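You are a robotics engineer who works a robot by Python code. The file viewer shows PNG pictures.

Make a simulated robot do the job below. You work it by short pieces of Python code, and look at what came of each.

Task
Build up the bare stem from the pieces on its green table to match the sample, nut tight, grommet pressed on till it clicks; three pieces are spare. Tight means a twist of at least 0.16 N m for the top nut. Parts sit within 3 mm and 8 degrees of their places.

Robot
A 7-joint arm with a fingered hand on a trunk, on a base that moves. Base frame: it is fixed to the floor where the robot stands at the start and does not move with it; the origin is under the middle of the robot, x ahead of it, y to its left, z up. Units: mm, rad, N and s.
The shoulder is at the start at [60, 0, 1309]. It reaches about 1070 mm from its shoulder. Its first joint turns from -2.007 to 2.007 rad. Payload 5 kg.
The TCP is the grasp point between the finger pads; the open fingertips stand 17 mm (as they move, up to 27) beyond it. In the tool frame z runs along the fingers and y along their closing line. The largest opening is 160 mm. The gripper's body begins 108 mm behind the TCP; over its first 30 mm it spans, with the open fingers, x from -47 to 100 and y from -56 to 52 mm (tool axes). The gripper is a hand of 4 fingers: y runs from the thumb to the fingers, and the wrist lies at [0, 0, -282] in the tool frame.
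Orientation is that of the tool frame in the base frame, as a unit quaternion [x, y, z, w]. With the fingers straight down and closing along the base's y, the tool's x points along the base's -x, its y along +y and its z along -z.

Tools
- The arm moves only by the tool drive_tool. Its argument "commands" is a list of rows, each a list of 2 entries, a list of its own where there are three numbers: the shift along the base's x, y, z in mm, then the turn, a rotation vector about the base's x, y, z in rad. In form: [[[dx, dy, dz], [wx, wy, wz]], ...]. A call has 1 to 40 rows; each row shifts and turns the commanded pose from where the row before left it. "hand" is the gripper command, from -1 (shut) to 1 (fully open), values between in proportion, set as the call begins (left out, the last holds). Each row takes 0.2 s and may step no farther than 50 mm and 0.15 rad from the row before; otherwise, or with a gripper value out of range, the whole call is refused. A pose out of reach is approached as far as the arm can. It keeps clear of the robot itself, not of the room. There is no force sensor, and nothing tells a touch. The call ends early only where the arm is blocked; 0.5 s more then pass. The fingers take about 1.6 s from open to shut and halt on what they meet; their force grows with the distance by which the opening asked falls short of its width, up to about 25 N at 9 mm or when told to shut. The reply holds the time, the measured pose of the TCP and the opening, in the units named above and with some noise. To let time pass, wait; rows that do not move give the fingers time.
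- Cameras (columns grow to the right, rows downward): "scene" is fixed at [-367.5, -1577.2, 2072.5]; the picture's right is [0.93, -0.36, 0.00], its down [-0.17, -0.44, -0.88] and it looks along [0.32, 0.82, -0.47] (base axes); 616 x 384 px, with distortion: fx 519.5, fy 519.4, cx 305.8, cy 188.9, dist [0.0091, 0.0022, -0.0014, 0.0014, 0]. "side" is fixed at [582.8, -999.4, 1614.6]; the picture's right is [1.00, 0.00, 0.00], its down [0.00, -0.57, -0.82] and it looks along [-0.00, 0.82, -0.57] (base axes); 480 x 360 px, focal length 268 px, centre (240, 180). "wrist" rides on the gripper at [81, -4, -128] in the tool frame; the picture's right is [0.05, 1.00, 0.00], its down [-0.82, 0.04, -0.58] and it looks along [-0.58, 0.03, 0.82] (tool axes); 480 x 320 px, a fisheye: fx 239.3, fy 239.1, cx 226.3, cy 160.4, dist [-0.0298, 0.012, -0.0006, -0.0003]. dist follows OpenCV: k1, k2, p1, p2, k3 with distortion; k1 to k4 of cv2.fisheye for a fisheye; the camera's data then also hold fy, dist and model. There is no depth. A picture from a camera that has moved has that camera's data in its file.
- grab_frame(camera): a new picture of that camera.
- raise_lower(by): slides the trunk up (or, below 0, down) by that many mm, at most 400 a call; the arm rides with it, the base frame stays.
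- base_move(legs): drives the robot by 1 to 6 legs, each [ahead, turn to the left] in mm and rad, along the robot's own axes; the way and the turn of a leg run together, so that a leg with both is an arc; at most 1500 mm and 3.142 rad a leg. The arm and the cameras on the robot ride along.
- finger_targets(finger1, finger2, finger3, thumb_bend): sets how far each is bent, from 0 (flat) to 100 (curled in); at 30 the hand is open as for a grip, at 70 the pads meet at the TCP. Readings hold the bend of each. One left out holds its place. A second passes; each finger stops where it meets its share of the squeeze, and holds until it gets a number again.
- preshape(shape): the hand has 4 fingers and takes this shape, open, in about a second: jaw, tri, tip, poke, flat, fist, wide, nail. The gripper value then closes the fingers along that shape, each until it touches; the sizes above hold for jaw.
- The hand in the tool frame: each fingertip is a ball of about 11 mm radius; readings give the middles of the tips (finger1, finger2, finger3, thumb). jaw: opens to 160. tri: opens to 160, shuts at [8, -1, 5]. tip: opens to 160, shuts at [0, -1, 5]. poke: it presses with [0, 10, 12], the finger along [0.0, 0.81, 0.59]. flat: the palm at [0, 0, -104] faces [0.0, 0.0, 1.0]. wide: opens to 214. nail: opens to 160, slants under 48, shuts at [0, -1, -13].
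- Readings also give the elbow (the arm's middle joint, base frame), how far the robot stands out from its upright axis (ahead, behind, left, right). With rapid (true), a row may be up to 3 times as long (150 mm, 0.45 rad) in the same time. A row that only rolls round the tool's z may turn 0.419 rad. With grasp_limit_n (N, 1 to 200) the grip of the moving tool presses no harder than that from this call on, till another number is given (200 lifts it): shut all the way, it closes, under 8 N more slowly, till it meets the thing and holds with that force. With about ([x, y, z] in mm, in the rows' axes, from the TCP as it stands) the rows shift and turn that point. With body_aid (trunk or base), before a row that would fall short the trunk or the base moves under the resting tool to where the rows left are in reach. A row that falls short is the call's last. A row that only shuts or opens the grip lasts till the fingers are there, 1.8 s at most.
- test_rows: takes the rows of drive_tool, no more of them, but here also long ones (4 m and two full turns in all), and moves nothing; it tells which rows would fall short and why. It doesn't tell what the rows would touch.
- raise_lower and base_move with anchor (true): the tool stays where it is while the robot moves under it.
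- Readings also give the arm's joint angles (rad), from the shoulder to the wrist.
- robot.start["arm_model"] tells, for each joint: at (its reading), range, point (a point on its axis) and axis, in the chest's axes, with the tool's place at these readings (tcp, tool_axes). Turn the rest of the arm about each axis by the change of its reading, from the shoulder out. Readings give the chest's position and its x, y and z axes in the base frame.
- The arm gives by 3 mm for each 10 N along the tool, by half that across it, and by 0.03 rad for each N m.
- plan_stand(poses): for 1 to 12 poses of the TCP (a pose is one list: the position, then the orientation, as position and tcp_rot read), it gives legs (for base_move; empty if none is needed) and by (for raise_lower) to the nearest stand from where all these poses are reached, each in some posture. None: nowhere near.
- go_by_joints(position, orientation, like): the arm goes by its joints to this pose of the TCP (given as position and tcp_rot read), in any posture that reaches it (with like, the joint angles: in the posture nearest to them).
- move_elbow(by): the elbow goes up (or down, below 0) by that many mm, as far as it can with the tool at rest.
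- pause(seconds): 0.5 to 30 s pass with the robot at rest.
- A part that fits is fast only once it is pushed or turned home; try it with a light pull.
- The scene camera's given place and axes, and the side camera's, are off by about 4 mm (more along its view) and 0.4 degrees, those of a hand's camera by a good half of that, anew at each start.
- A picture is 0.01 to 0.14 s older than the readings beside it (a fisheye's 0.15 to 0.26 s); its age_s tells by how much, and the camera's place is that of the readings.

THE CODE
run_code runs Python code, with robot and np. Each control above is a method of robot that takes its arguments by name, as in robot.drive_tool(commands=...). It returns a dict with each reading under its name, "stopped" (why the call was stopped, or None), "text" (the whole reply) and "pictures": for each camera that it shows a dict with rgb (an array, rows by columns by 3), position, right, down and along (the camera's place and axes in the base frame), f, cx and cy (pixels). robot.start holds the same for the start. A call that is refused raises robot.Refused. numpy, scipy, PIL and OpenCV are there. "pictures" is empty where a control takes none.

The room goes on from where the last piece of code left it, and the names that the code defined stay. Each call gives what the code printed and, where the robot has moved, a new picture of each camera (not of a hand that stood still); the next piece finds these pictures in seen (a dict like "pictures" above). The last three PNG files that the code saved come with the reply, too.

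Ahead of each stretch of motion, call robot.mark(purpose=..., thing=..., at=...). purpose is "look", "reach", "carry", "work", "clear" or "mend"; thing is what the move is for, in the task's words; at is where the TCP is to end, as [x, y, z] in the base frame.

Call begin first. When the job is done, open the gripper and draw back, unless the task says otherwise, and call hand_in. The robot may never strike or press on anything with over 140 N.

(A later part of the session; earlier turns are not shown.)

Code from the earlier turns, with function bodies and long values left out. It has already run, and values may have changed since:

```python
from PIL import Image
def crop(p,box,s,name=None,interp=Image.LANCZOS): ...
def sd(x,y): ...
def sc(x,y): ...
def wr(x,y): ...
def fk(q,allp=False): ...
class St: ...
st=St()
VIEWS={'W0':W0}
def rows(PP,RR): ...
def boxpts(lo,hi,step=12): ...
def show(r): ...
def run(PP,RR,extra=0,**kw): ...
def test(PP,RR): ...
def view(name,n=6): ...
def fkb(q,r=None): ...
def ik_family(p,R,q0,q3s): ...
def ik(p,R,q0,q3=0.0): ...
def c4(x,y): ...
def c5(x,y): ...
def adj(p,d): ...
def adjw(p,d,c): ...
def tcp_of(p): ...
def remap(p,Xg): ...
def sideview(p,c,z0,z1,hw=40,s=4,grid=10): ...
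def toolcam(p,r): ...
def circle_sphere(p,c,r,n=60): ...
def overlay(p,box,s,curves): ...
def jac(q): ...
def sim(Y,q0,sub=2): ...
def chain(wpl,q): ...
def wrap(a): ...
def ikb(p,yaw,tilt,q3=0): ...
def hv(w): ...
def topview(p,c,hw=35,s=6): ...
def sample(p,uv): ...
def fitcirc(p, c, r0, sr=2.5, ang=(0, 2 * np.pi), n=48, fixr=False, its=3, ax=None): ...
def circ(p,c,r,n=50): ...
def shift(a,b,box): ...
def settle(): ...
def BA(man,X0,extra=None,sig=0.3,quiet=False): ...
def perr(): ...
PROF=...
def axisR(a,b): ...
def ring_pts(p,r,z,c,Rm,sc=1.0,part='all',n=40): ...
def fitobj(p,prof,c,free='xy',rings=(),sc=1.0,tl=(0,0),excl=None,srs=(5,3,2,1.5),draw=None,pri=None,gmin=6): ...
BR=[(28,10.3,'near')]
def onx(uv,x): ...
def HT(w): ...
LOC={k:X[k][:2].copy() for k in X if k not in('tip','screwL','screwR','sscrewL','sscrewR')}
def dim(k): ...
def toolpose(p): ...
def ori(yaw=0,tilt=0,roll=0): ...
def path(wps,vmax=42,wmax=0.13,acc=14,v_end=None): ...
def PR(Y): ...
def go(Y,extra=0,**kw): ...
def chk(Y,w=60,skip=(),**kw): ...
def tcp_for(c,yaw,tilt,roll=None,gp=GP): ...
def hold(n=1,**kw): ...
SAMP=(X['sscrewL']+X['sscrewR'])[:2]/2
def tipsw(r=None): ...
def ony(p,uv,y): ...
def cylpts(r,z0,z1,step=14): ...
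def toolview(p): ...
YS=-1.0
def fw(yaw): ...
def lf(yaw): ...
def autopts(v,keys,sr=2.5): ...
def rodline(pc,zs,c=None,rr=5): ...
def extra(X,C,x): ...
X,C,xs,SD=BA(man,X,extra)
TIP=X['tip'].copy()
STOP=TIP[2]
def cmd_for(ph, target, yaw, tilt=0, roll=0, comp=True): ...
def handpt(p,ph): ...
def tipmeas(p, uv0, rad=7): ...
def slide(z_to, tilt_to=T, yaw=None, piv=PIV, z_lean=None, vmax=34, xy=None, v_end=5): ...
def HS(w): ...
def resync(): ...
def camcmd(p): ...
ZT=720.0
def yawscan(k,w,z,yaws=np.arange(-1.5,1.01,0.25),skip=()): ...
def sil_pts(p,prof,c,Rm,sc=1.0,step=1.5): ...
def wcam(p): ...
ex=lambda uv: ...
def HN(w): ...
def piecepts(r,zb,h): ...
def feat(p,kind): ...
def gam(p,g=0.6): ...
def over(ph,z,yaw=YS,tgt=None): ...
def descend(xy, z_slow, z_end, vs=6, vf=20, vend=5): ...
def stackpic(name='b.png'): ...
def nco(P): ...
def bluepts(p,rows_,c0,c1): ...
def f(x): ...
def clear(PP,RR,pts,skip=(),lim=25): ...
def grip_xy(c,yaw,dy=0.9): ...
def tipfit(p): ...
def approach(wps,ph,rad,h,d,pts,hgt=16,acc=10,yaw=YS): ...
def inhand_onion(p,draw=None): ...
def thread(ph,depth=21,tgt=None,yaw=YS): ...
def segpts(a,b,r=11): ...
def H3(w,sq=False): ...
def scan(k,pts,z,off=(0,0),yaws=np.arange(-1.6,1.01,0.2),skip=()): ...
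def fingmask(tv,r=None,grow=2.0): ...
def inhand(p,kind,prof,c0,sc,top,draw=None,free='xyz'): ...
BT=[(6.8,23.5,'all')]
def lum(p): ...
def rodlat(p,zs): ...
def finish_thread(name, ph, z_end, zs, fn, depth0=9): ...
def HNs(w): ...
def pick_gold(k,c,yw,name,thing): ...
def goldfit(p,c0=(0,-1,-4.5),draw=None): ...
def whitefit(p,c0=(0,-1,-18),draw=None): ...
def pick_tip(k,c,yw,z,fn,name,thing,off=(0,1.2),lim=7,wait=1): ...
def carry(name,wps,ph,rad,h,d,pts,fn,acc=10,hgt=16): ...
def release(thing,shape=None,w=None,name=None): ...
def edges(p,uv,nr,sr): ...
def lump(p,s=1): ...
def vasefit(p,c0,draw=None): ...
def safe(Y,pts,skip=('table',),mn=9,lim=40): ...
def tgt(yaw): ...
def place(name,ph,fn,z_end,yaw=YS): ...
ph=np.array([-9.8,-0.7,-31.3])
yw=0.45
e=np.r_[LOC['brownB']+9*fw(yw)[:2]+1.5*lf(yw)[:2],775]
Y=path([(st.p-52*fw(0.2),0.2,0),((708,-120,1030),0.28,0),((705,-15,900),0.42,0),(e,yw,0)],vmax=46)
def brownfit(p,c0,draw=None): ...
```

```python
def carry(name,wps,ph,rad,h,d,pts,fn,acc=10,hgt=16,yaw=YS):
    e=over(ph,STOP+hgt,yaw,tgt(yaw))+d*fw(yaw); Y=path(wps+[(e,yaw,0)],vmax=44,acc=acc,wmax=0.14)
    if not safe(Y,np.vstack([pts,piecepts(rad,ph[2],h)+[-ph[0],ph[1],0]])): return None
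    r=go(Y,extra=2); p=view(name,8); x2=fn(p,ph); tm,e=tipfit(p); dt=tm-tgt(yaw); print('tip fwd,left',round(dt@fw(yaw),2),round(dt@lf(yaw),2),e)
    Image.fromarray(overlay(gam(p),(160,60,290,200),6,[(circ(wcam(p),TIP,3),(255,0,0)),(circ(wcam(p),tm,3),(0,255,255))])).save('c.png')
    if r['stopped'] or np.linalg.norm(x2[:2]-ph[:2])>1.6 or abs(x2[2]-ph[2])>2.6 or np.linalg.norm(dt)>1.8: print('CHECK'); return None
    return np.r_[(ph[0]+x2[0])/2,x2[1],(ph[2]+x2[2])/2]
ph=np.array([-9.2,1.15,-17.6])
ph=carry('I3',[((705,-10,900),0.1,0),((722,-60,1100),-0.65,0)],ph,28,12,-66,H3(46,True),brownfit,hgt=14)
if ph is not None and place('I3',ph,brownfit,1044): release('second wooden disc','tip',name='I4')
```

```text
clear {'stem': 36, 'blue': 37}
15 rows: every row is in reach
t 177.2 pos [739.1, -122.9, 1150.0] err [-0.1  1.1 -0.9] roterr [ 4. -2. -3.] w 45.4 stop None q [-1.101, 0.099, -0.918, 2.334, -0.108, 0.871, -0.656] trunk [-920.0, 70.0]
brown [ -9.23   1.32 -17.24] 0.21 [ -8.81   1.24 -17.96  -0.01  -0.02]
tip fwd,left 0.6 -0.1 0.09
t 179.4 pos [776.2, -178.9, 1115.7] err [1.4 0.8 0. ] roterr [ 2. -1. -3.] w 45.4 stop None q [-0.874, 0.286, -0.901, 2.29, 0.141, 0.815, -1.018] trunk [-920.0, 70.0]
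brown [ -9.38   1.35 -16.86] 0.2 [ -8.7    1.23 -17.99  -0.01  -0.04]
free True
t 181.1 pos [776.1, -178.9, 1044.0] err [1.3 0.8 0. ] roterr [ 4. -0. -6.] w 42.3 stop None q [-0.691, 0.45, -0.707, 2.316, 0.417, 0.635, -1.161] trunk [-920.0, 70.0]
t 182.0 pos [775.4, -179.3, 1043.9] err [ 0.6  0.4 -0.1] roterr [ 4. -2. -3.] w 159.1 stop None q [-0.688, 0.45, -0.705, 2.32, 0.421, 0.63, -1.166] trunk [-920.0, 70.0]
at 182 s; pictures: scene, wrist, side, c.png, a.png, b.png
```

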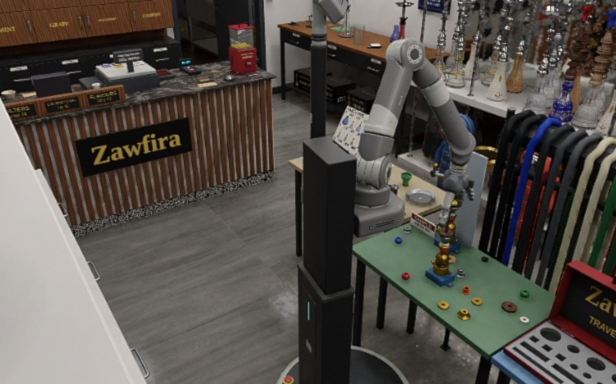

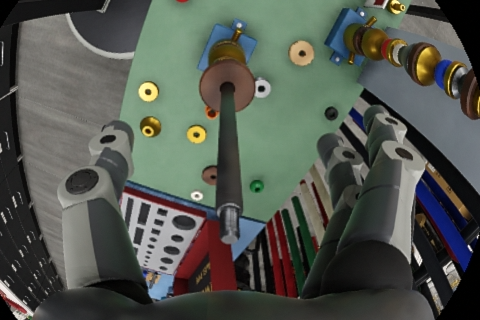

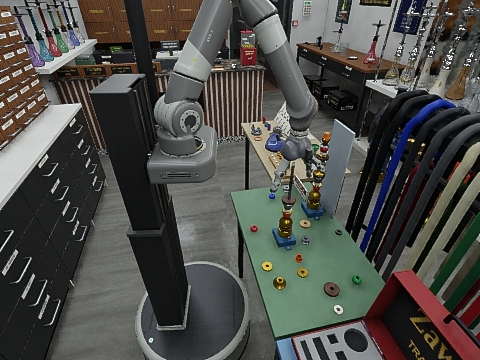

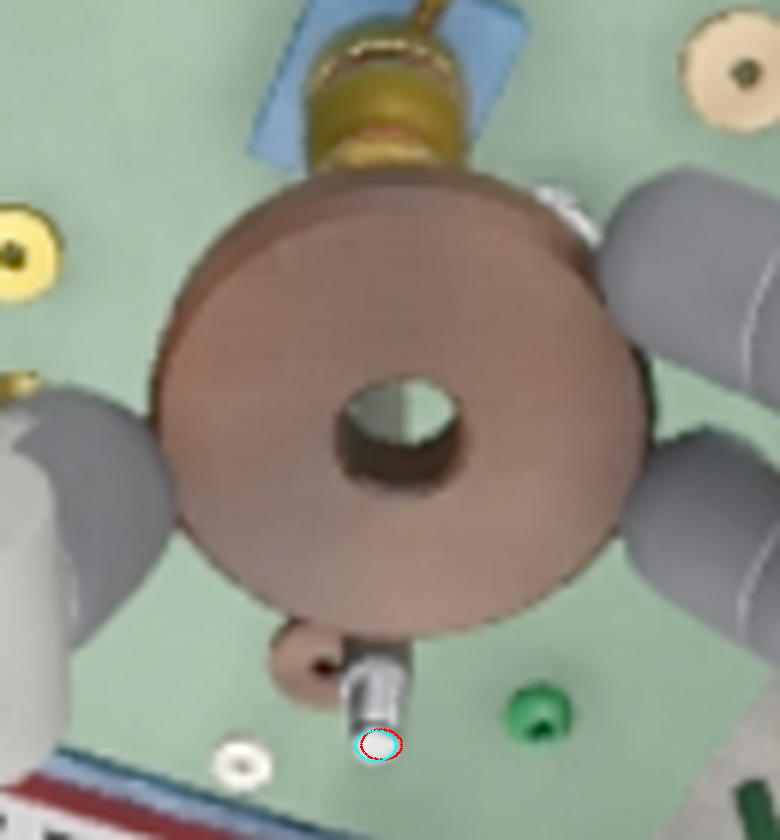

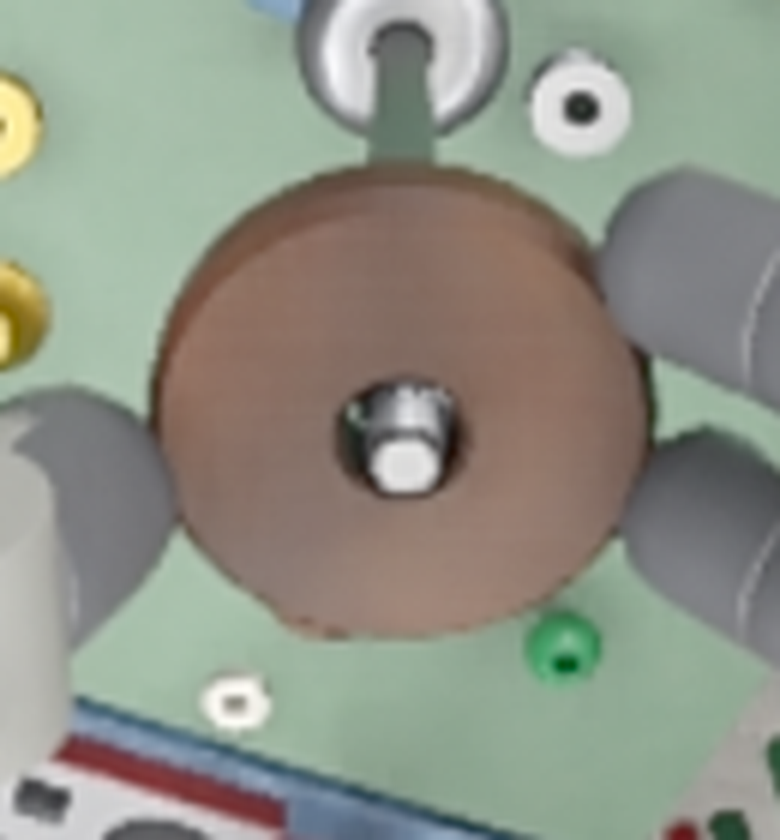

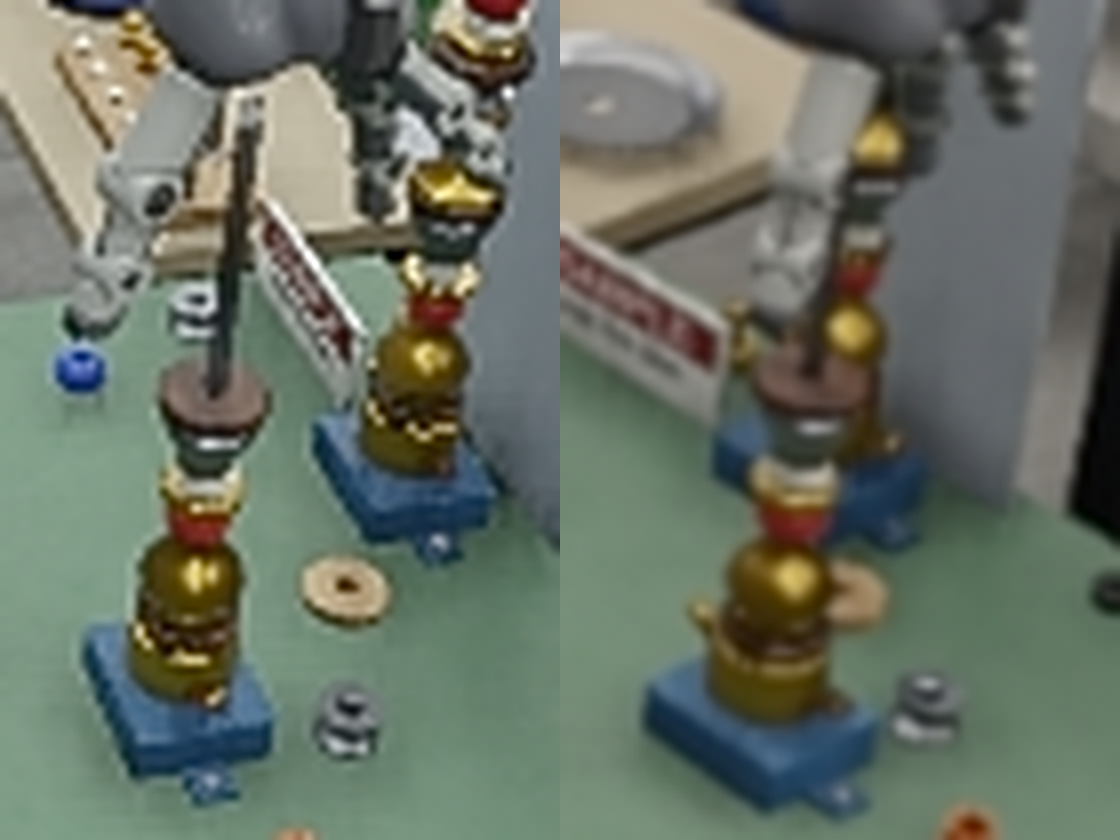

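```python
st.stack=948.
a=sideview(C['W5'],SAMP,930,990,32,12,5); b=sideview(C['W5'],SAMP,790,870,32,9,5)
c=np.array(crop(gam(VIEWS['C1']),(0,20,130,160),5))
im=Image.new('RGB',(768+576,720)); im.paste(Image.fromarray(a),(0,0)); im.paste(Image.fromarray(b),(768,0)); im.save('a.png')
crop(gam(VIEWS['G1']),(5,22,70,92),10,'b.png')
scan('gbell',HS(40),745,(0,1.2),np.arange(-2.2,0.6,0.15))
```

```text
gbell -2.2:29goldC -2.1:32goldC -1.9:20goldB -1.8:7goldB -1.6:2goldB -1.5:2goldB -1.3:2goldB -1.2:5goldB -1.0:2goldB -0.9:2goldB -0.7:2goldB -0.6:5goldB -0.4:5gromme -0.3:11gromme -0.1:7goldC 0.0:2goldC 0.2:2goldC 0.3:2goldC 0.5:6goldC
at 182 s; pictures: a.png, b.png
```

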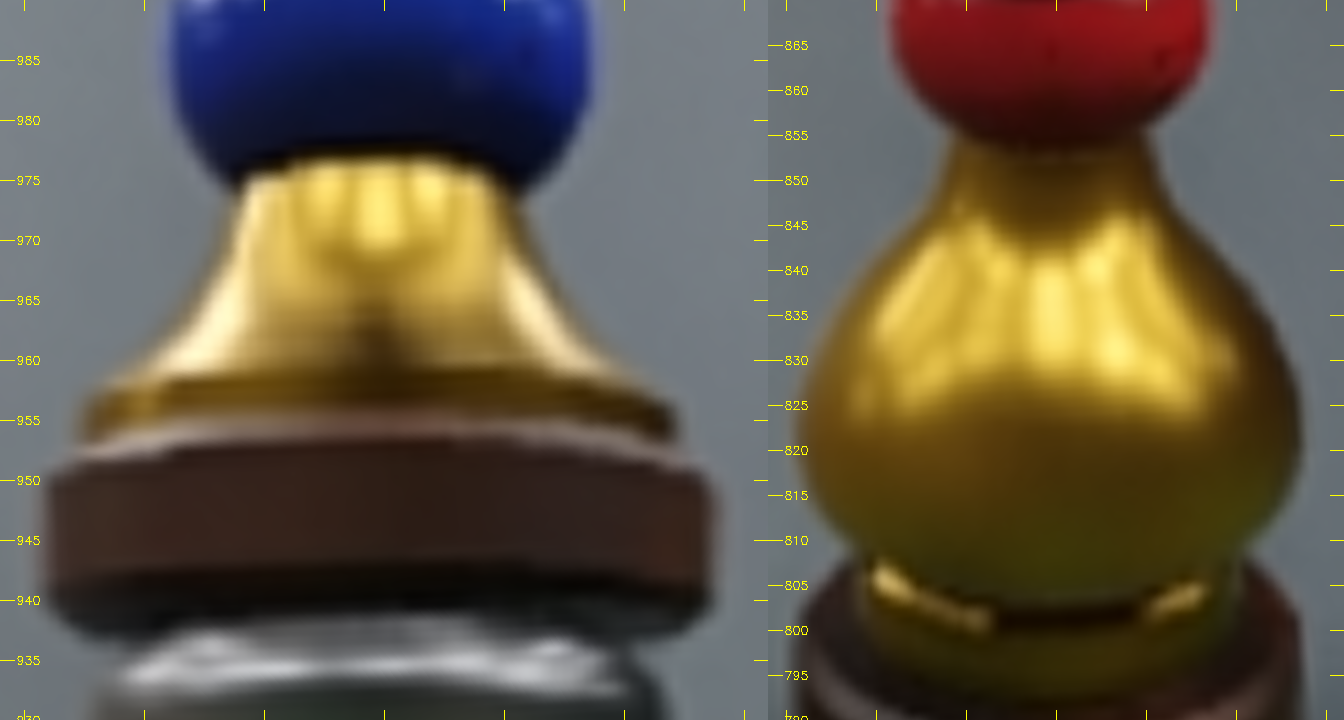

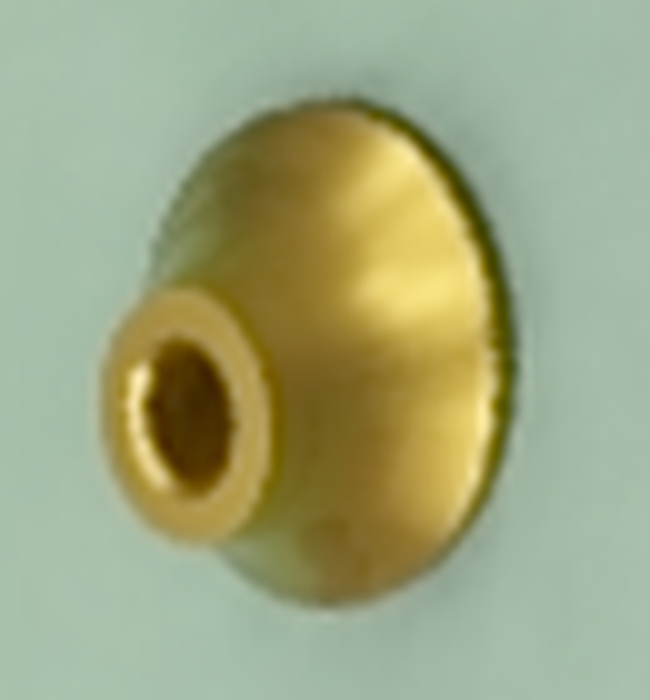

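```python
PROF['bell']=[(25,0),(25,3.5),(19.5,7.5),(15.5,12.5),(13,17.5),(11.5,22)]
scan('gbell',HNs(48),718,(0,1.2),np.arange(-2.6,0.8,0.1))
```

```text
gbell -2.6:2goldC -2.5:2goldC -2.4:4goldC -2.3:5goldC -2.2:9goldC -2.1:15goldC -2.0:20goldC -1.9:24brownC -1.8:17goldB -1.7:7goldB -1.6:0goldB -1.5:0goldB -1.4:0goldB -1.3:0goldB -1.2:0goldB -1.1:1goldB -1.0:0goldB -0.9:0goldB -0.8:0goldB -0.7:0goldB -0.6:0gromme -0.5:0gromme -0.4:0gromme -0.3:0gromme -0.2:11gromme -0.1:18goldC 0.0:11goldC 0.1:6goldC 0.2:4goldC 0.3:4goldC 0.4:4goldC 0.5:2goldC 0.6:3goldC 0.7:4goldC
at 182 s; pictures: none, as the robot has not moved
```

```python
yw=-0.1; e=np.r_[LOC['gbell']+1.2*lf(yw)[:2],757]
Y=path([(st.p+60*fw(YS)+[0,0,3],YS,0),((790,-340,990),-0.72,0),((735,-393,860),-0.2,0),(e,yw,0)],vmax=46,wmax=0.14)
if safe(Y,np.vstack([HNs(48),HT(160)]),skip=('table','goldC','gbell')):
    robot.mark(purpose="reach",thing="brass bell",at=np.r_[e[:2],718].round().tolist())
    r=robot.preshape(shape='nail'); st.r=r
    r=go(Y,extra=2,hand=hv(48)); p=view('J1',8); pc=wcam(p); print(r['fingertips'])
    xg,e_,n=fitobj(feat(pc,'gold'),PROF['bell'],[*LOC['gbell'],ZT],'xys',srs=(8,5,3,2),excl=fingmask(toolview(p)),draw='a.png'); print(xg,e_,LOC['gbell'],fitcirc(pc,xg[:3]+[0,0,22],11.5,sr=2),fitcirc(pc,xg[:3]+[0,0,22],7.2,sr=2))
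```

```text
clear {'stem': 20, 'hub': 29, 'grommet': 32}
14 rows: every row is in reach
t 186.1 pos [727.1, -393.6, 756.7] err [ 0.1  0.4 -0.3] roterr [ 2. -4. -6.] w 48.6 stop None q [0.583, 1.148, 0.044, 2.068, 0.475, -0.098, -2.412] trunk [-920.0, 70.0]
[[29.9, 122.2, -13.4], [0.2, 34.0, -11.5], [-29.6, 124.6, -14.6], [-0.9, -37.4, -13.6]]
[ 726.77 -395.56  720.      0.      0.      1.01] 0.18 [ 726.84 -395.23] (array([ 726.6 , -395.55,  742.  ]), np.float64(12.16645648794777), 0.16834216333247512) (array([ 726.55, -395.51,  742.  ]), np.float64(7.382202070772693), 0.258513392058473)
at 186 s; pictures: scene, wrist, side, a.png
```

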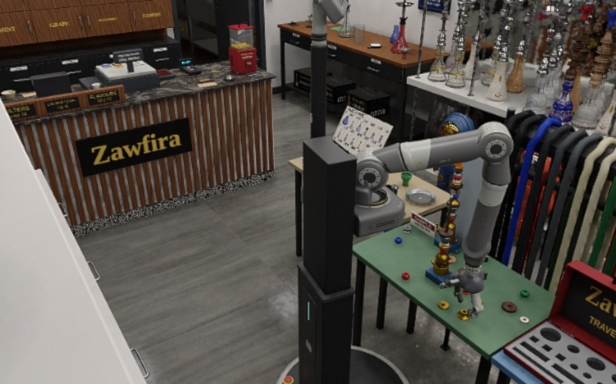

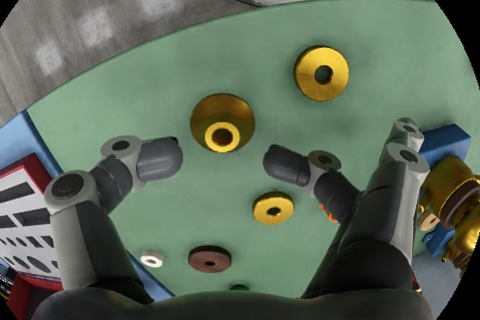

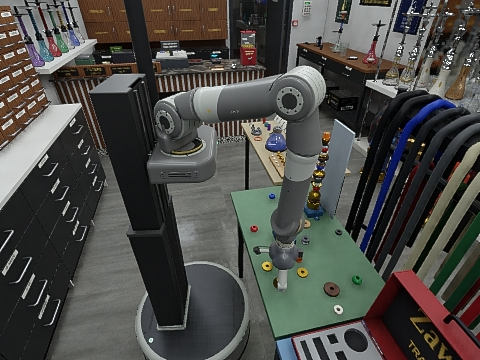

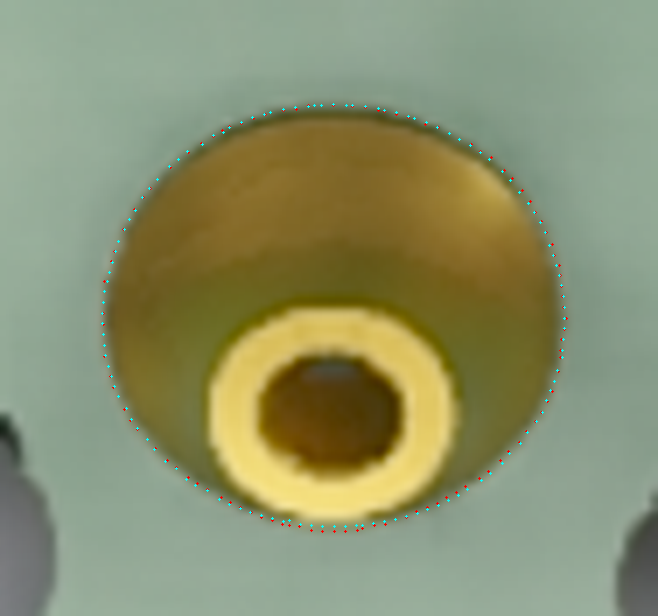

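```python
def bellfit(p,c0,draw=None):
    tv=toolview(p); fm=fingmask(tv,p['read']); a,e,n=fitobj(feat(tv,'gold'),PROF['bell'],c0,'xyz',sc=1.01,excl=fm,draw=draw); t=fitobj(tv,None,a[:3],'xy',[(12.15,22,'all'),(7.35,22,'all')],excl=fm)[0]; t2=fitobj(tv,None,a[:3],'xyz',[(12.15,22,'all'),(7.35,22,'all')],excl=fm)[0]
    print('bell',a[:3],e,'top offset',(t[:2]-a[:2]).round(2),'top free',t2[:3]); return a[:3]
PROF['bell'][-1]=(12.1,22);PROF['bell'][-2]=(13.3,17.5)
g=np.r_[np.array([726.7,-395.5])+1.3*lf(yw)[:2],716.6]
r=go(path([(np.r_[g[:2],735],yw,0,0),(g,yw,0,0)],acc=14,v_end=4)); print(r['fingertips']); p=view('J2a',3); x0=bellfit(p,(0,-1.3,2),'b.png')
if abs(x0[1]+1.3)<2 and abs(x0[0])<2.5 and x0[2]>-1.5:
    r=hold(1,hand=-1,grasp_limit_n=5); print(r['fingertips'])
    robot.mark(purpose="carry",thing="brass bell",at=[773,-171,1045])
    r=go(np.array([np.r_[st.p+[0,0,z],yw,0,0] for z in (0,5,12,20,28)]),extra=2); print(r['fingertips']); p=view('J2b',6); x1=bellfit(p,(0,-1.3,0),'a.png')
```

```text
t 187.8 pos [725.8, -394.3, 718.9] err [-1.  -0.1  2.3] roterr [-0. -4. -6.] w 48.4 stop None q [0.602, 1.257, 0.059, 1.986, 0.508, -0.136, -2.443] trunk [-920.0, 70.0]
[[30.2, 121.0, -12.3], [-0.2, 34.9, -12.7], [-29.6, 124.6, -14.6], [-0.1, -35.5, -13.4]]
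bell [-0.46 -1.04  3.46] 0.22 top offset [-0.74 -0.12] top free [-0.31 -1.16  2.33]
t 188.5 pos [726.0, -394.4, 718.9] err [-0.8 -0.2  2.3] roterr [ 2. -4. -6.] w 41.4 stop None q [0.604, 1.257, 0.059, 1.988, 0.508, -0.134, -2.443] trunk [-920.0, 70.0]
[[30.2, 121.0, -12.3], [-0.2, 30.8, -11.3], [-29.6, 124.6, -14.6], [0.2, -33.9, -14.1]]
t 189.8 pos [727.0, -393.8, 744.3] err [ 0.2  0.4 -0.3] roterr [ 2. -4. -6.] w 40.0 stop None q [0.593, 1.187, 0.052, 2.042, 0.496, -0.115, -2.433] trunk [-920.0, 70.0]
[[30.5, 106.9, -0.7], [-0.2, 30.8, -11.3], [-30.1, 107.1, -0.4], [-0.2, -32.8, -14.2]]
bell [-1.2  -0.02  2.24] 0.16 top offset [-0.5   0.19] top free [-0.55  0.21  0.76]
at 190 s; pictures: scene, wrist, side, b.png, a.png
```

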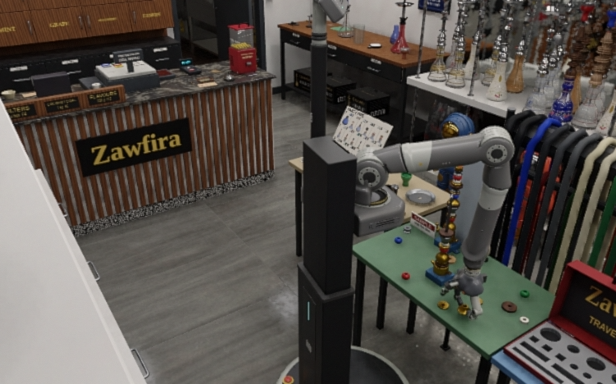

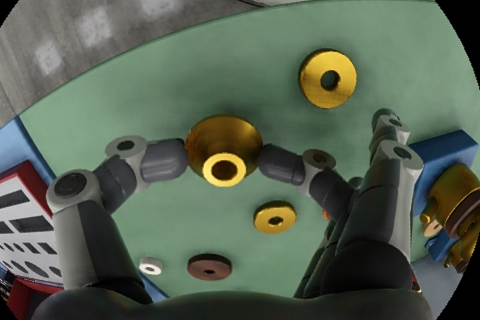

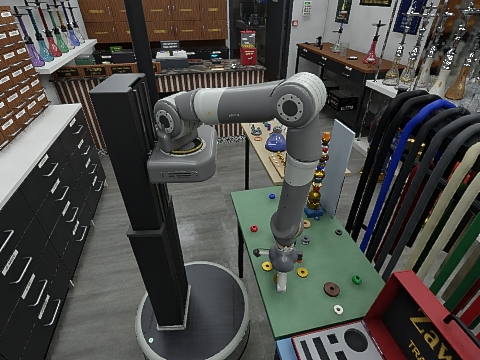

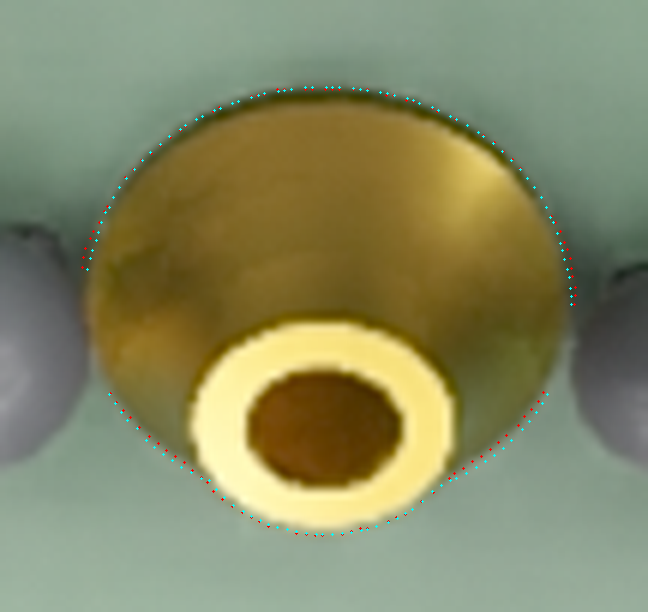

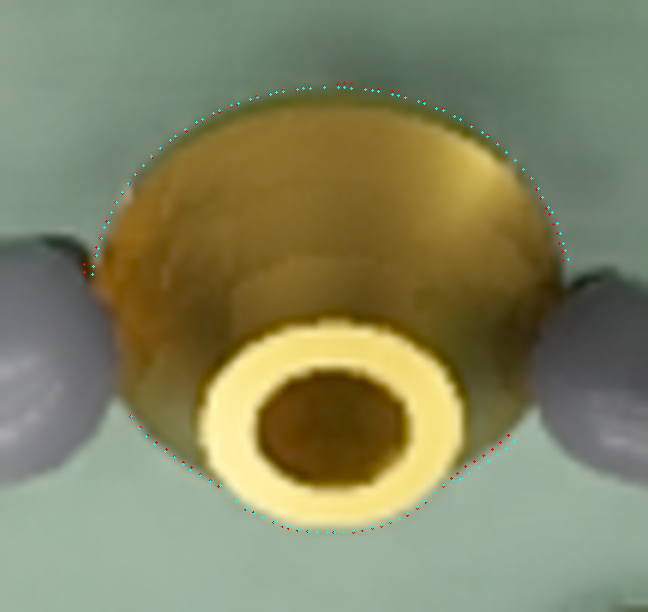

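```python
LOC.pop('gbell',None); ph=np.array([-0.8,0.0,1.3])
def HNq(w): return np.vstack([HN(w)]+[segpts([x,100,2],[x,80,-50],11) for x in(30,-30)])
ph=carry('J3',[((728,-385,900),yw,0),((722,-315,1120),yw,0),((712,-235,1155),yw,0)],ph,25,22,-62,HNq(40),bellfit,acc=8,hgt=19,yaw=yw)
if ph is not None and place('J3',ph,bellfit,1036,yaw=yw): release('brass bell','tri',name='J4')
```

```text
clear {'stem': 17, 'hub': 32, 'goldC': 11, 'grommet': 26}
18 rows: every row is in reach
t 194.0 pos [710.9, -166.4, 1137.4] err [ 0.5 -0.8  0.4] roterr [ 4.  2. -6.] w 39.8 stop None q [-0.401, 0.007, -0.295, 2.445, -0.201, 0.803, -1.534] trunk [-920.0, 70.0]
bell [-0.68 -0.28  1.14] 0.43 top offset [-0.14  0.42] top free [ 0.39  0.14 -0.43]
tip fwd,left 0.45 1.11 0.16
t 196.4 pos [772.1, -171.8, 1096.6] err [ 0.  -0.3 -0.4] roterr [ 4.  2. -4.] w 39.8 stop None q [-0.335, 0.236, -0.286, 2.306, -0.063, 0.714, -1.651] trunk [-920.0, 70.0]
bell [-0.91 -0.16  1.94] 0.38 top offset [-0.55  0.33] top free [ 0.12  0.24 -0.11]
free True
t 197.7 pos [772.7, -170.6, 1037.2] err [0.6 0.9 1.2] roterr [ 4.  2. -4.] w 39.8 stop None q [-0.312, 0.386, -0.267, 2.323, 0.101, 0.529, -1.705] trunk [-920.0, 70.0]
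t 198.6 pos [772.6, -170.7, 1037.0] err [0.5 0.8 1. ] roterr [ 4.  2. -4.] w 157.3 stop None q [-0.311, 0.386, -0.265, 2.323, 0.103, 0.527, -1.705] trunk [-920.0, 70.0]
at 199 s; pictures: scene, wrist, side, c.png, a.png, b.png
```

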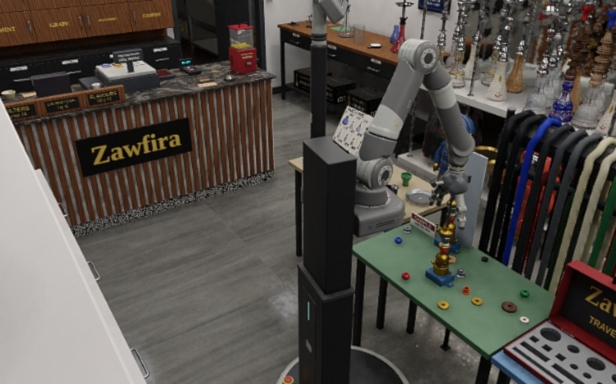

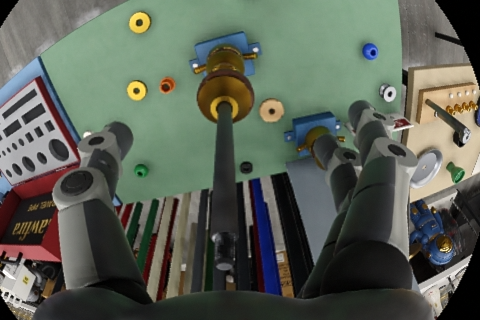

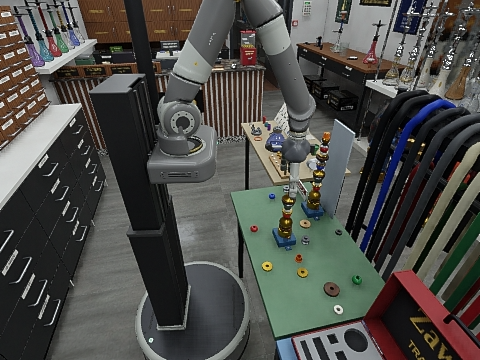

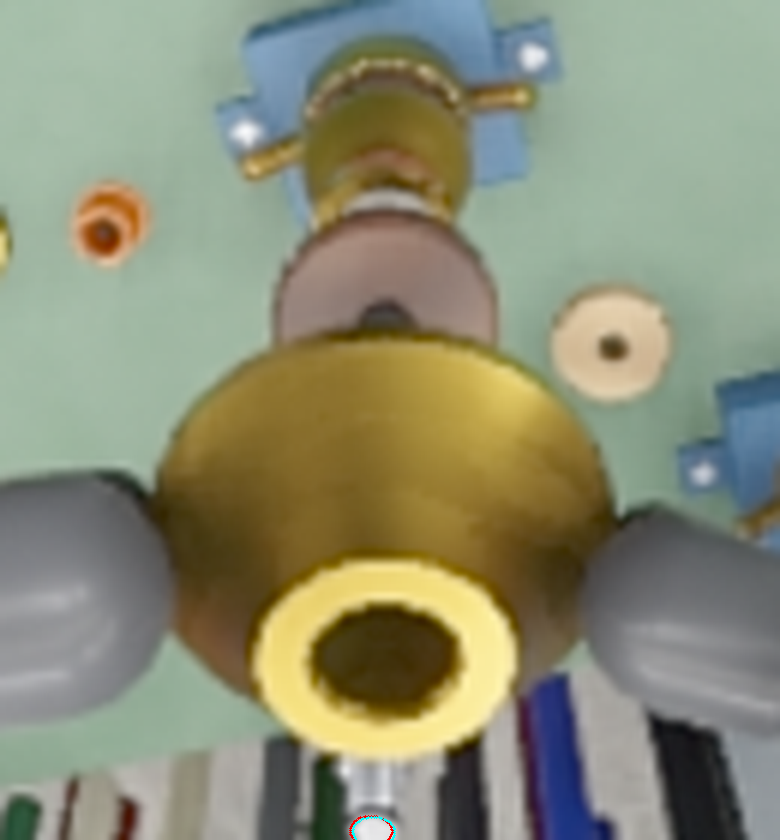

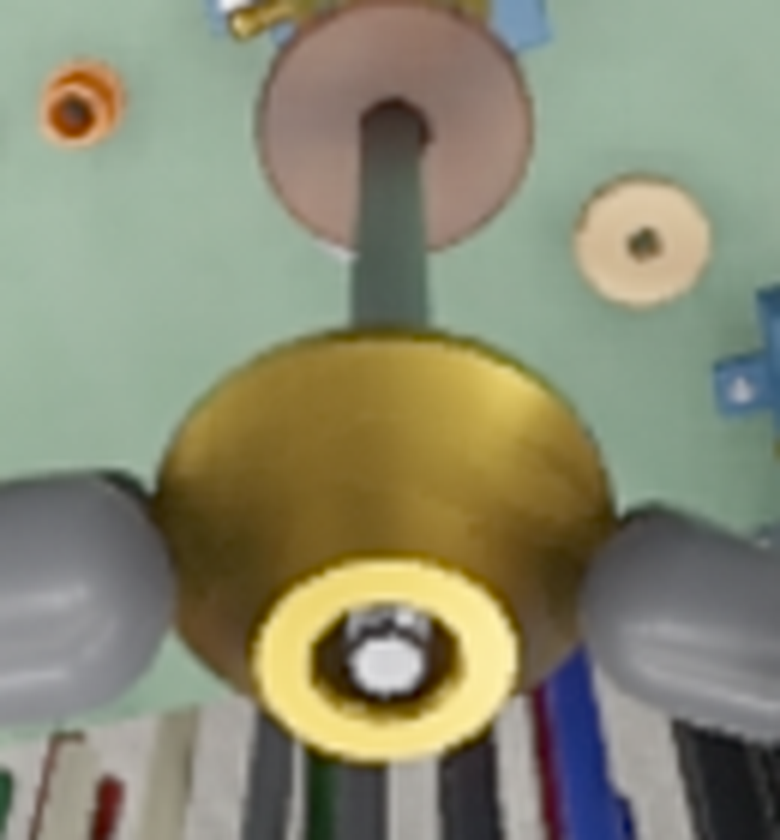

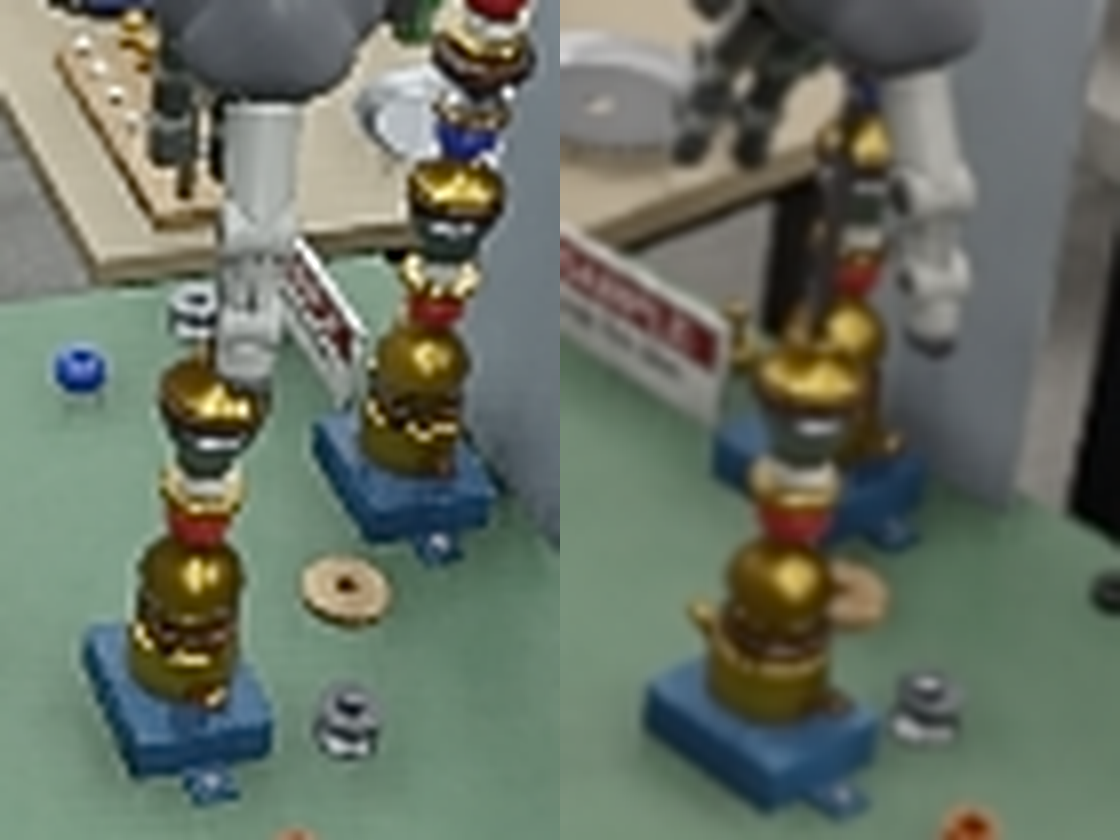

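```python
st.stack=974.
scan('blue',H3(54),738.5,(11,1.2),np.arange(-0.8,0.9,0.2))
yw=0.15; e=np.r_[LOC['blue']+11*fw(yw)[:2]+1.2*lf(yw)[:2],778]
Y=path([(st.p-52*fw(-0.1)+[0,0,2],-0.1,0),((712,-90,1030),-0.05,0),((745,80,900),0.1,0),(e,yw,0)],vmax=46)
if safe(Y,np.vstack([H3(54),H3(160)]),skip=('table','blue')):
    robot.mark(purpose="reach",thing="blue bead",at=np.r_[e[:2],738].round().tolist())
    r=go(Y,extra=2,hand=hv(54)); p=view('K1',8); pc=wcam(p); print(r['fingertips'])
    xb,e_,n=fitobj(feat(pc,'blue'),PROF['bead'],[*LOC['blue'],ZT],'xys',srs=(8,5,3,2),excl=fingmask(toolview(p)),draw='a.png'); print(xb,e_,LOC['blue'])
```

```text
blue -0.8:9spoolA -0.6:4spoolA -0.4:9spoolA -0.2:24spoolA -0.0:42spoolA 0.2:57spoolA 0.4:60 0.6:60 0.8:60
clear {'stem': 21}
14 rows: every row is in reach
t 202.2 pos [755.4, 122.0, 778.7] err [-0.4 -0.6  0.7] roterr [  4.   2. -10.] w 54.6 stop None q [-0.749, 1.147, -0.054, 1.772, 0.173, 0.267, -1.243] trunk [-920.0, 70.0]
[[29.4, 36.9, 6.0], [0.0, 37.5, 6.3], [-30.8, 124.1, -13.5], [-0.3, -40.0, 3.1]]
[746.1  120.62 720.     0.     0.     1.03] 0.09 [745.07 119.8 ]
at 202 s; pictures: scene, wrist, side, a.png
```

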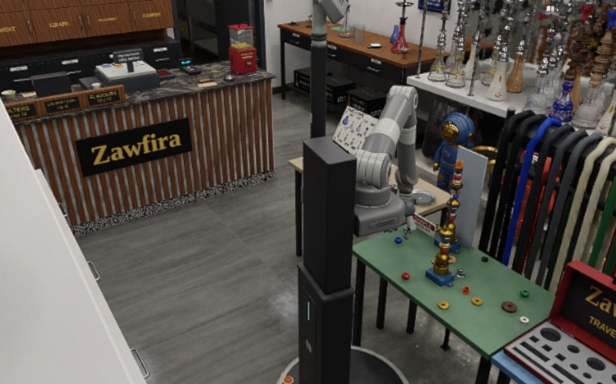

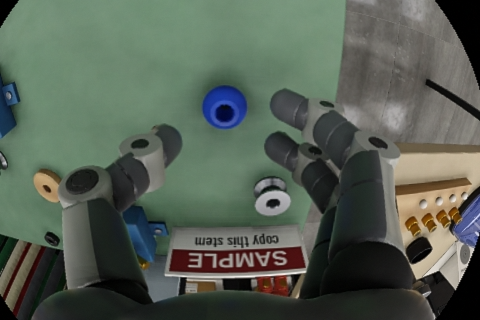

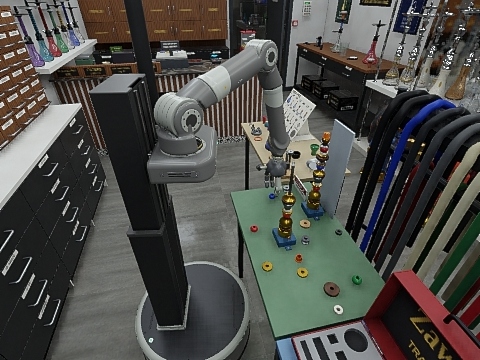

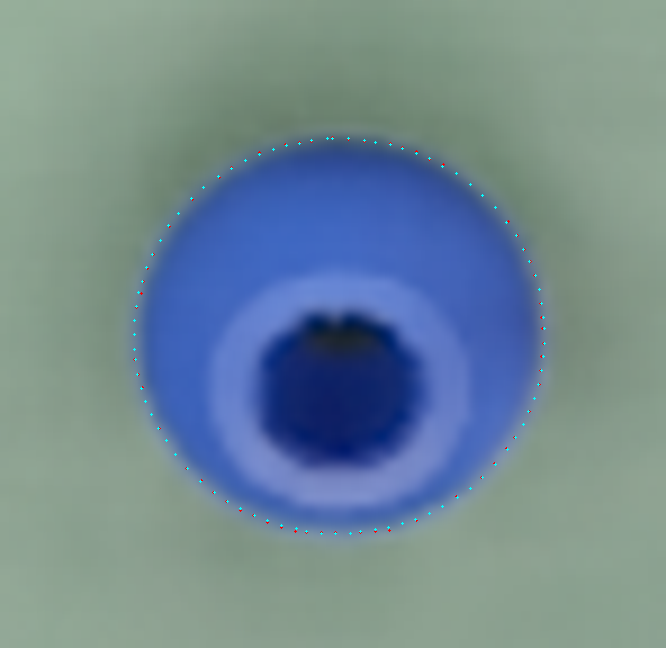

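```python
import inspect
print(st.p,st.yaw,yw,LOC)
LOC['blue']=np.array([746.1,120.6])
fb=lambda p,c0,draw=None: inhand(p,'blue','bead',c0,1.03,BT,draw)[0][:3]
g=np.r_[LOC['blue']+11*fw(yw)[:2]+1.2*lf(yw)[:2],738.3]
robot.mark(purpose="reach",thing="blue bead",at=g.round().tolist())
ph=pick_tip('blue',[746.1,120.6],yw,738.3,fb,'K2','blue bead',off=(11,1.2),lim=7,wait=2); print(ph)
```

```text
[755.76 122.63 778.  ] 0.15000000000000002 0.15 {'blue': array([745.07, 119.8 ]), 'brownC': array([ 913.49, -424.14]), 'goldB': array([ 820.33, -350.39]), 'goldC': array([ 686.02, -322.2 ]), 'green': array([1016.08, -387.21]), 'nut': array([964.09, 144.65]), 'redB': array([ 640.57, -120.32]), 'spoolA': array([830.91, 186.39]), 'spoolB': array([ 863.13, -188.12]), 'tan': array([882.4 , -84.33]), 'whiteB': array([ 914.26, -502.12]), 'black': array([1023.58, -136.04]), 'grommet': array([ 816.56, -285.63])}
t 203.5 pos [756.7, 123.5, 738.8] err [-0.1  0.1  0.5] roterr [ 4.  4. -8.] w 54.6 stop None q [-0.742, 1.244, -0.045, 1.693, 0.171, 0.241, -1.229] trunk [-920.0, 70.0]
in hand [-11.98  -1.55 -18.77] sc 1.03 0.1 top offset [-0.08  0.56] 0.65
t 205.2 pos [757.5, 123.0, 738.9] err [ 0.7 -0.4  0.6] roterr [ 4.  2. -8.] w 26.3 stop None q [-0.742, 1.244, -0.045, 1.695, 0.171, 0.241, -1.229] trunk [-920.0, 70.0]
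[[29.7, 20.0, 6.1], [-0.4, 26.3, 5.5], [-29.8, 121.4, -12.1], [0.3, -26.3, 3.3]]
t 206.1 pos [757.5, 122.6, 738.8] err [ 0.7 -0.8  0.5] roterr [  4.   2. -10.] w 24.4 stop None q [-0.742, 1.244, -0.047, 1.695, 0.171, 0.241, -1.229] trunk [-920.0, 70.0]
[[29.6, 20.9, 6.3], [-0.2, 25.0, 6.5], [-30.0, 109.3, -2.6], [0.1, -23.7, 3.7]]
t 207.5 pos [756.5, 124.2, 778.4] err [-0.3  0.8  0.1] roterr [ 4.  2. -8.] w 24.5 stop None q [-0.761, 1.147, -0.068, 1.766, 0.215, 0.274, -1.279] trunk [-920.0, 70.0]
[[30.1, 20.7, 5.5], [-0.2, 25.0, 6.5], [-30.4, 94.9, 5.3], [0.1, -23.7, 3.7]]
in hand [-12.     1.04 -19.19] sc 1.03 0.08 top offset [0.99 0.03] 0.63
[-12.     1.04 -19.19]
at 208 s; pictures: scene, wrist, side, a.png
```

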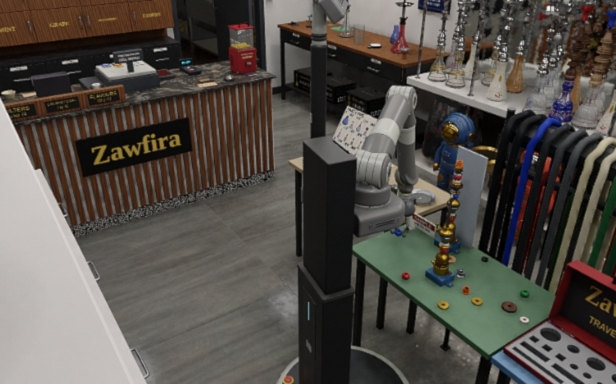

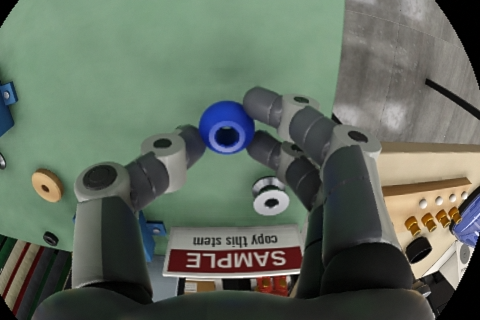

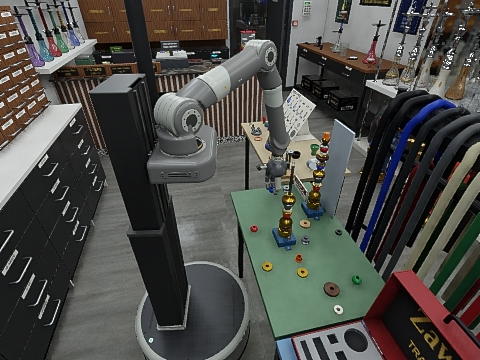

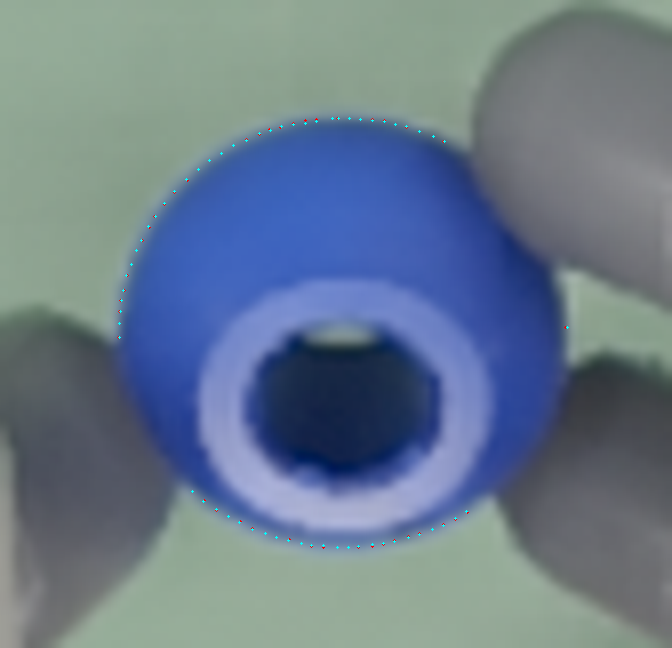

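```python
for k in ('goldB','goldC'):
    scan(k,HNs(48),716.8,off=(0,1.2),yaws=np.arange(-2.0,1.01,0.2))
print(robot.start['arm_model'])
```

```text
goldB -2.0:0brownC -1.8:0brownC -1.6:8brownC -1.4:30brownC -1.2:39gromme -1.0:32gromme -0.8:24gromme -0.6:14gromme -0.4:2gromme -0.2:0gromme -0.0:0hub 0.2:0gromme 0.4:0hub 0.6:0hub 0.8:10hub 1.0:0goldC
goldC -2.0:0goldB -1.8:1goldB -1.6:0goldB -1.4:0goldB -1.2:0gromme -1.0:0hub -0.8:0hub -0.6:0hub -0.4:0hub -0.2:0hub -0.0:14hub 0.2:38hub 0.4:52redB 0.6:55redB 0.8:60 1.0:52goldB
{'at': [0.27524, 0.53145, -1.01159, 2.01341, 0.28711, 1.06692, 2.82988], 'range': [[-1.95477, 1.95477], [-0.31416, 2.70526], [-2.56563, 2.56563], [0.03491, 2.56563], [-2.86234, 2.86234], [-2.86234, 2.86234], [-3.00197, 3.00197]], 'point': [[60.0, 0.1, -99.9], [60.0, 0.1, 0.1], [116.6, -15.9, 100.1], [256.9, -90.4, 323.0], [275.5, -210.6, 272.2], [270.4, -422.0, 108.6], [270.4, -422.0, 38.6]], 'axis': [[0.0, -0.0001, -1.0], [0.2717, 0.9624, 0.0], [0.4877, -0.1377, 0.8621], [0.8474, 0.312, -0.4296], [-0.0193, -0.7905, -0.6121], [0.8242, -0.2655, -0.5001], [0.0, -0.0001, -1.0]], 'slides': [False, False, False, False, False, False, False], 'tcp': [270.4, -422.0, -173.2], 'tool_axes': [[-1.0, 0.0, 0.0], [0.0, 1.0, -0.0001], [0.0, -0.0001, -1.0]]}
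at 208 s; pictures: none, as the robot has not moved
```

```python
e=over(ph,STOP-21,YS,tgt(YS))
robot.mark(purpose="carry",thing="blue bead",at=[round(e[0]),round(e[1]),1046])
ph2=carry('K3',[([755,85,930],-0.15,0),([750,-30,1120],-0.7,0)],ph,14,24,-52,H3(24,True),fb,acc=10,yaw=YS); print(ph2)
```

```text
clear {'stem': 37, 'samp': 36}
16 rows: every row is in reach
t 211.2 pos [746.8, -138.7, 1155.8] err [-1.6 -0.6  1.3] roterr [ 0.  0. -3.] w 24.4 stop None q [-0.834, 0.079, -0.686, 2.316, -0.162, 0.892, -0.66] trunk [-920.0, 70.0]
in hand [-13.35   1.4  -16.54] sc 1.03 0.22 top offset [-0.46 -0.68] 0.4
tip fwd,left -0.95 1.58 0.11
CHECK
None
at 211 s; pictures: scene, wrist, side, c.png
```

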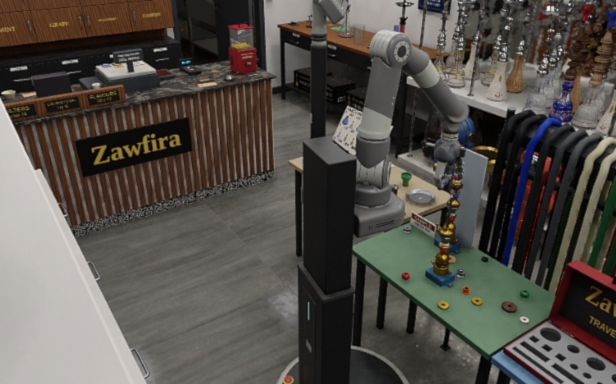

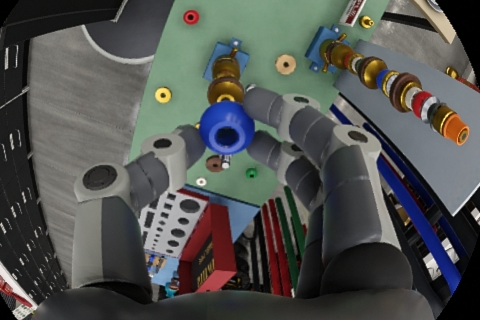

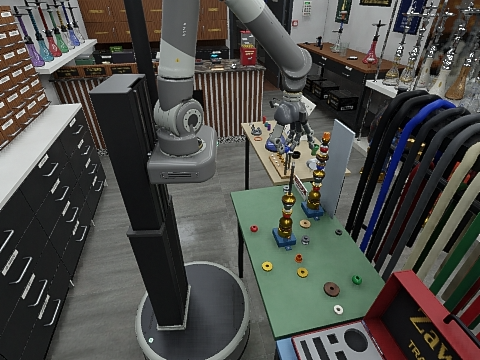

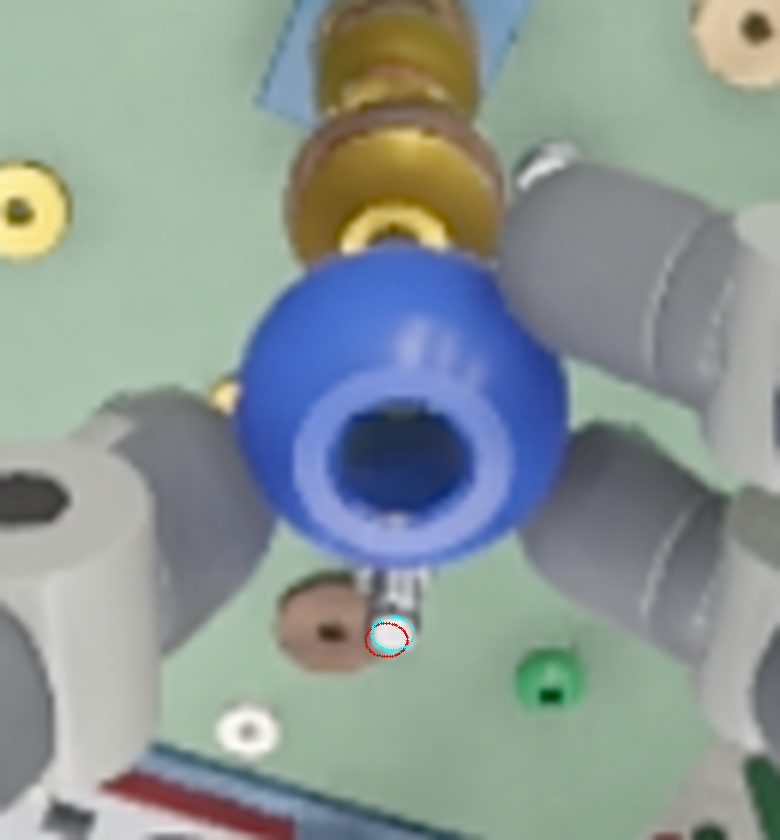

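```python
p=view('K3b',8)
x,t=inhand(p,'blue','bead',ph,1.03,BT,'a.png')
x,t=inhand(p,'blue','bead',ph,1.03,BT,None,free='xy')
tm,e=tipfit(p); dt=tm-tgt(YS); print('tip',dt@fw(YS),dt@lf(YS),e, p['read'] .keys() if isinstance(p['read'],dict) else p['read'])
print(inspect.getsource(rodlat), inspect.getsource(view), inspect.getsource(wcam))
```

```text
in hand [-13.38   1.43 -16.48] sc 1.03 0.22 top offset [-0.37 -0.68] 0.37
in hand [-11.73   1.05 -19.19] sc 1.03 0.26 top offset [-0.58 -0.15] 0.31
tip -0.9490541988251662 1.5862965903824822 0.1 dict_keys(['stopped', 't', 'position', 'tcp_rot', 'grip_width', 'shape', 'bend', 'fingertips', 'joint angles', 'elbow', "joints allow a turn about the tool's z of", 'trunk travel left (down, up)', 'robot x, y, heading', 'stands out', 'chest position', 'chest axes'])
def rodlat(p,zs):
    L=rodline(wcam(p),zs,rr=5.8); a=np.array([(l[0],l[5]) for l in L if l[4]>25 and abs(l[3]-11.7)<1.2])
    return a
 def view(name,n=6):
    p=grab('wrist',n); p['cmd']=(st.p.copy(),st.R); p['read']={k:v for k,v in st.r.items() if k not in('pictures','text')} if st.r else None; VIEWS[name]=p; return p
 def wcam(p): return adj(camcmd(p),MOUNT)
at 211 s; pictures: a.png
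```

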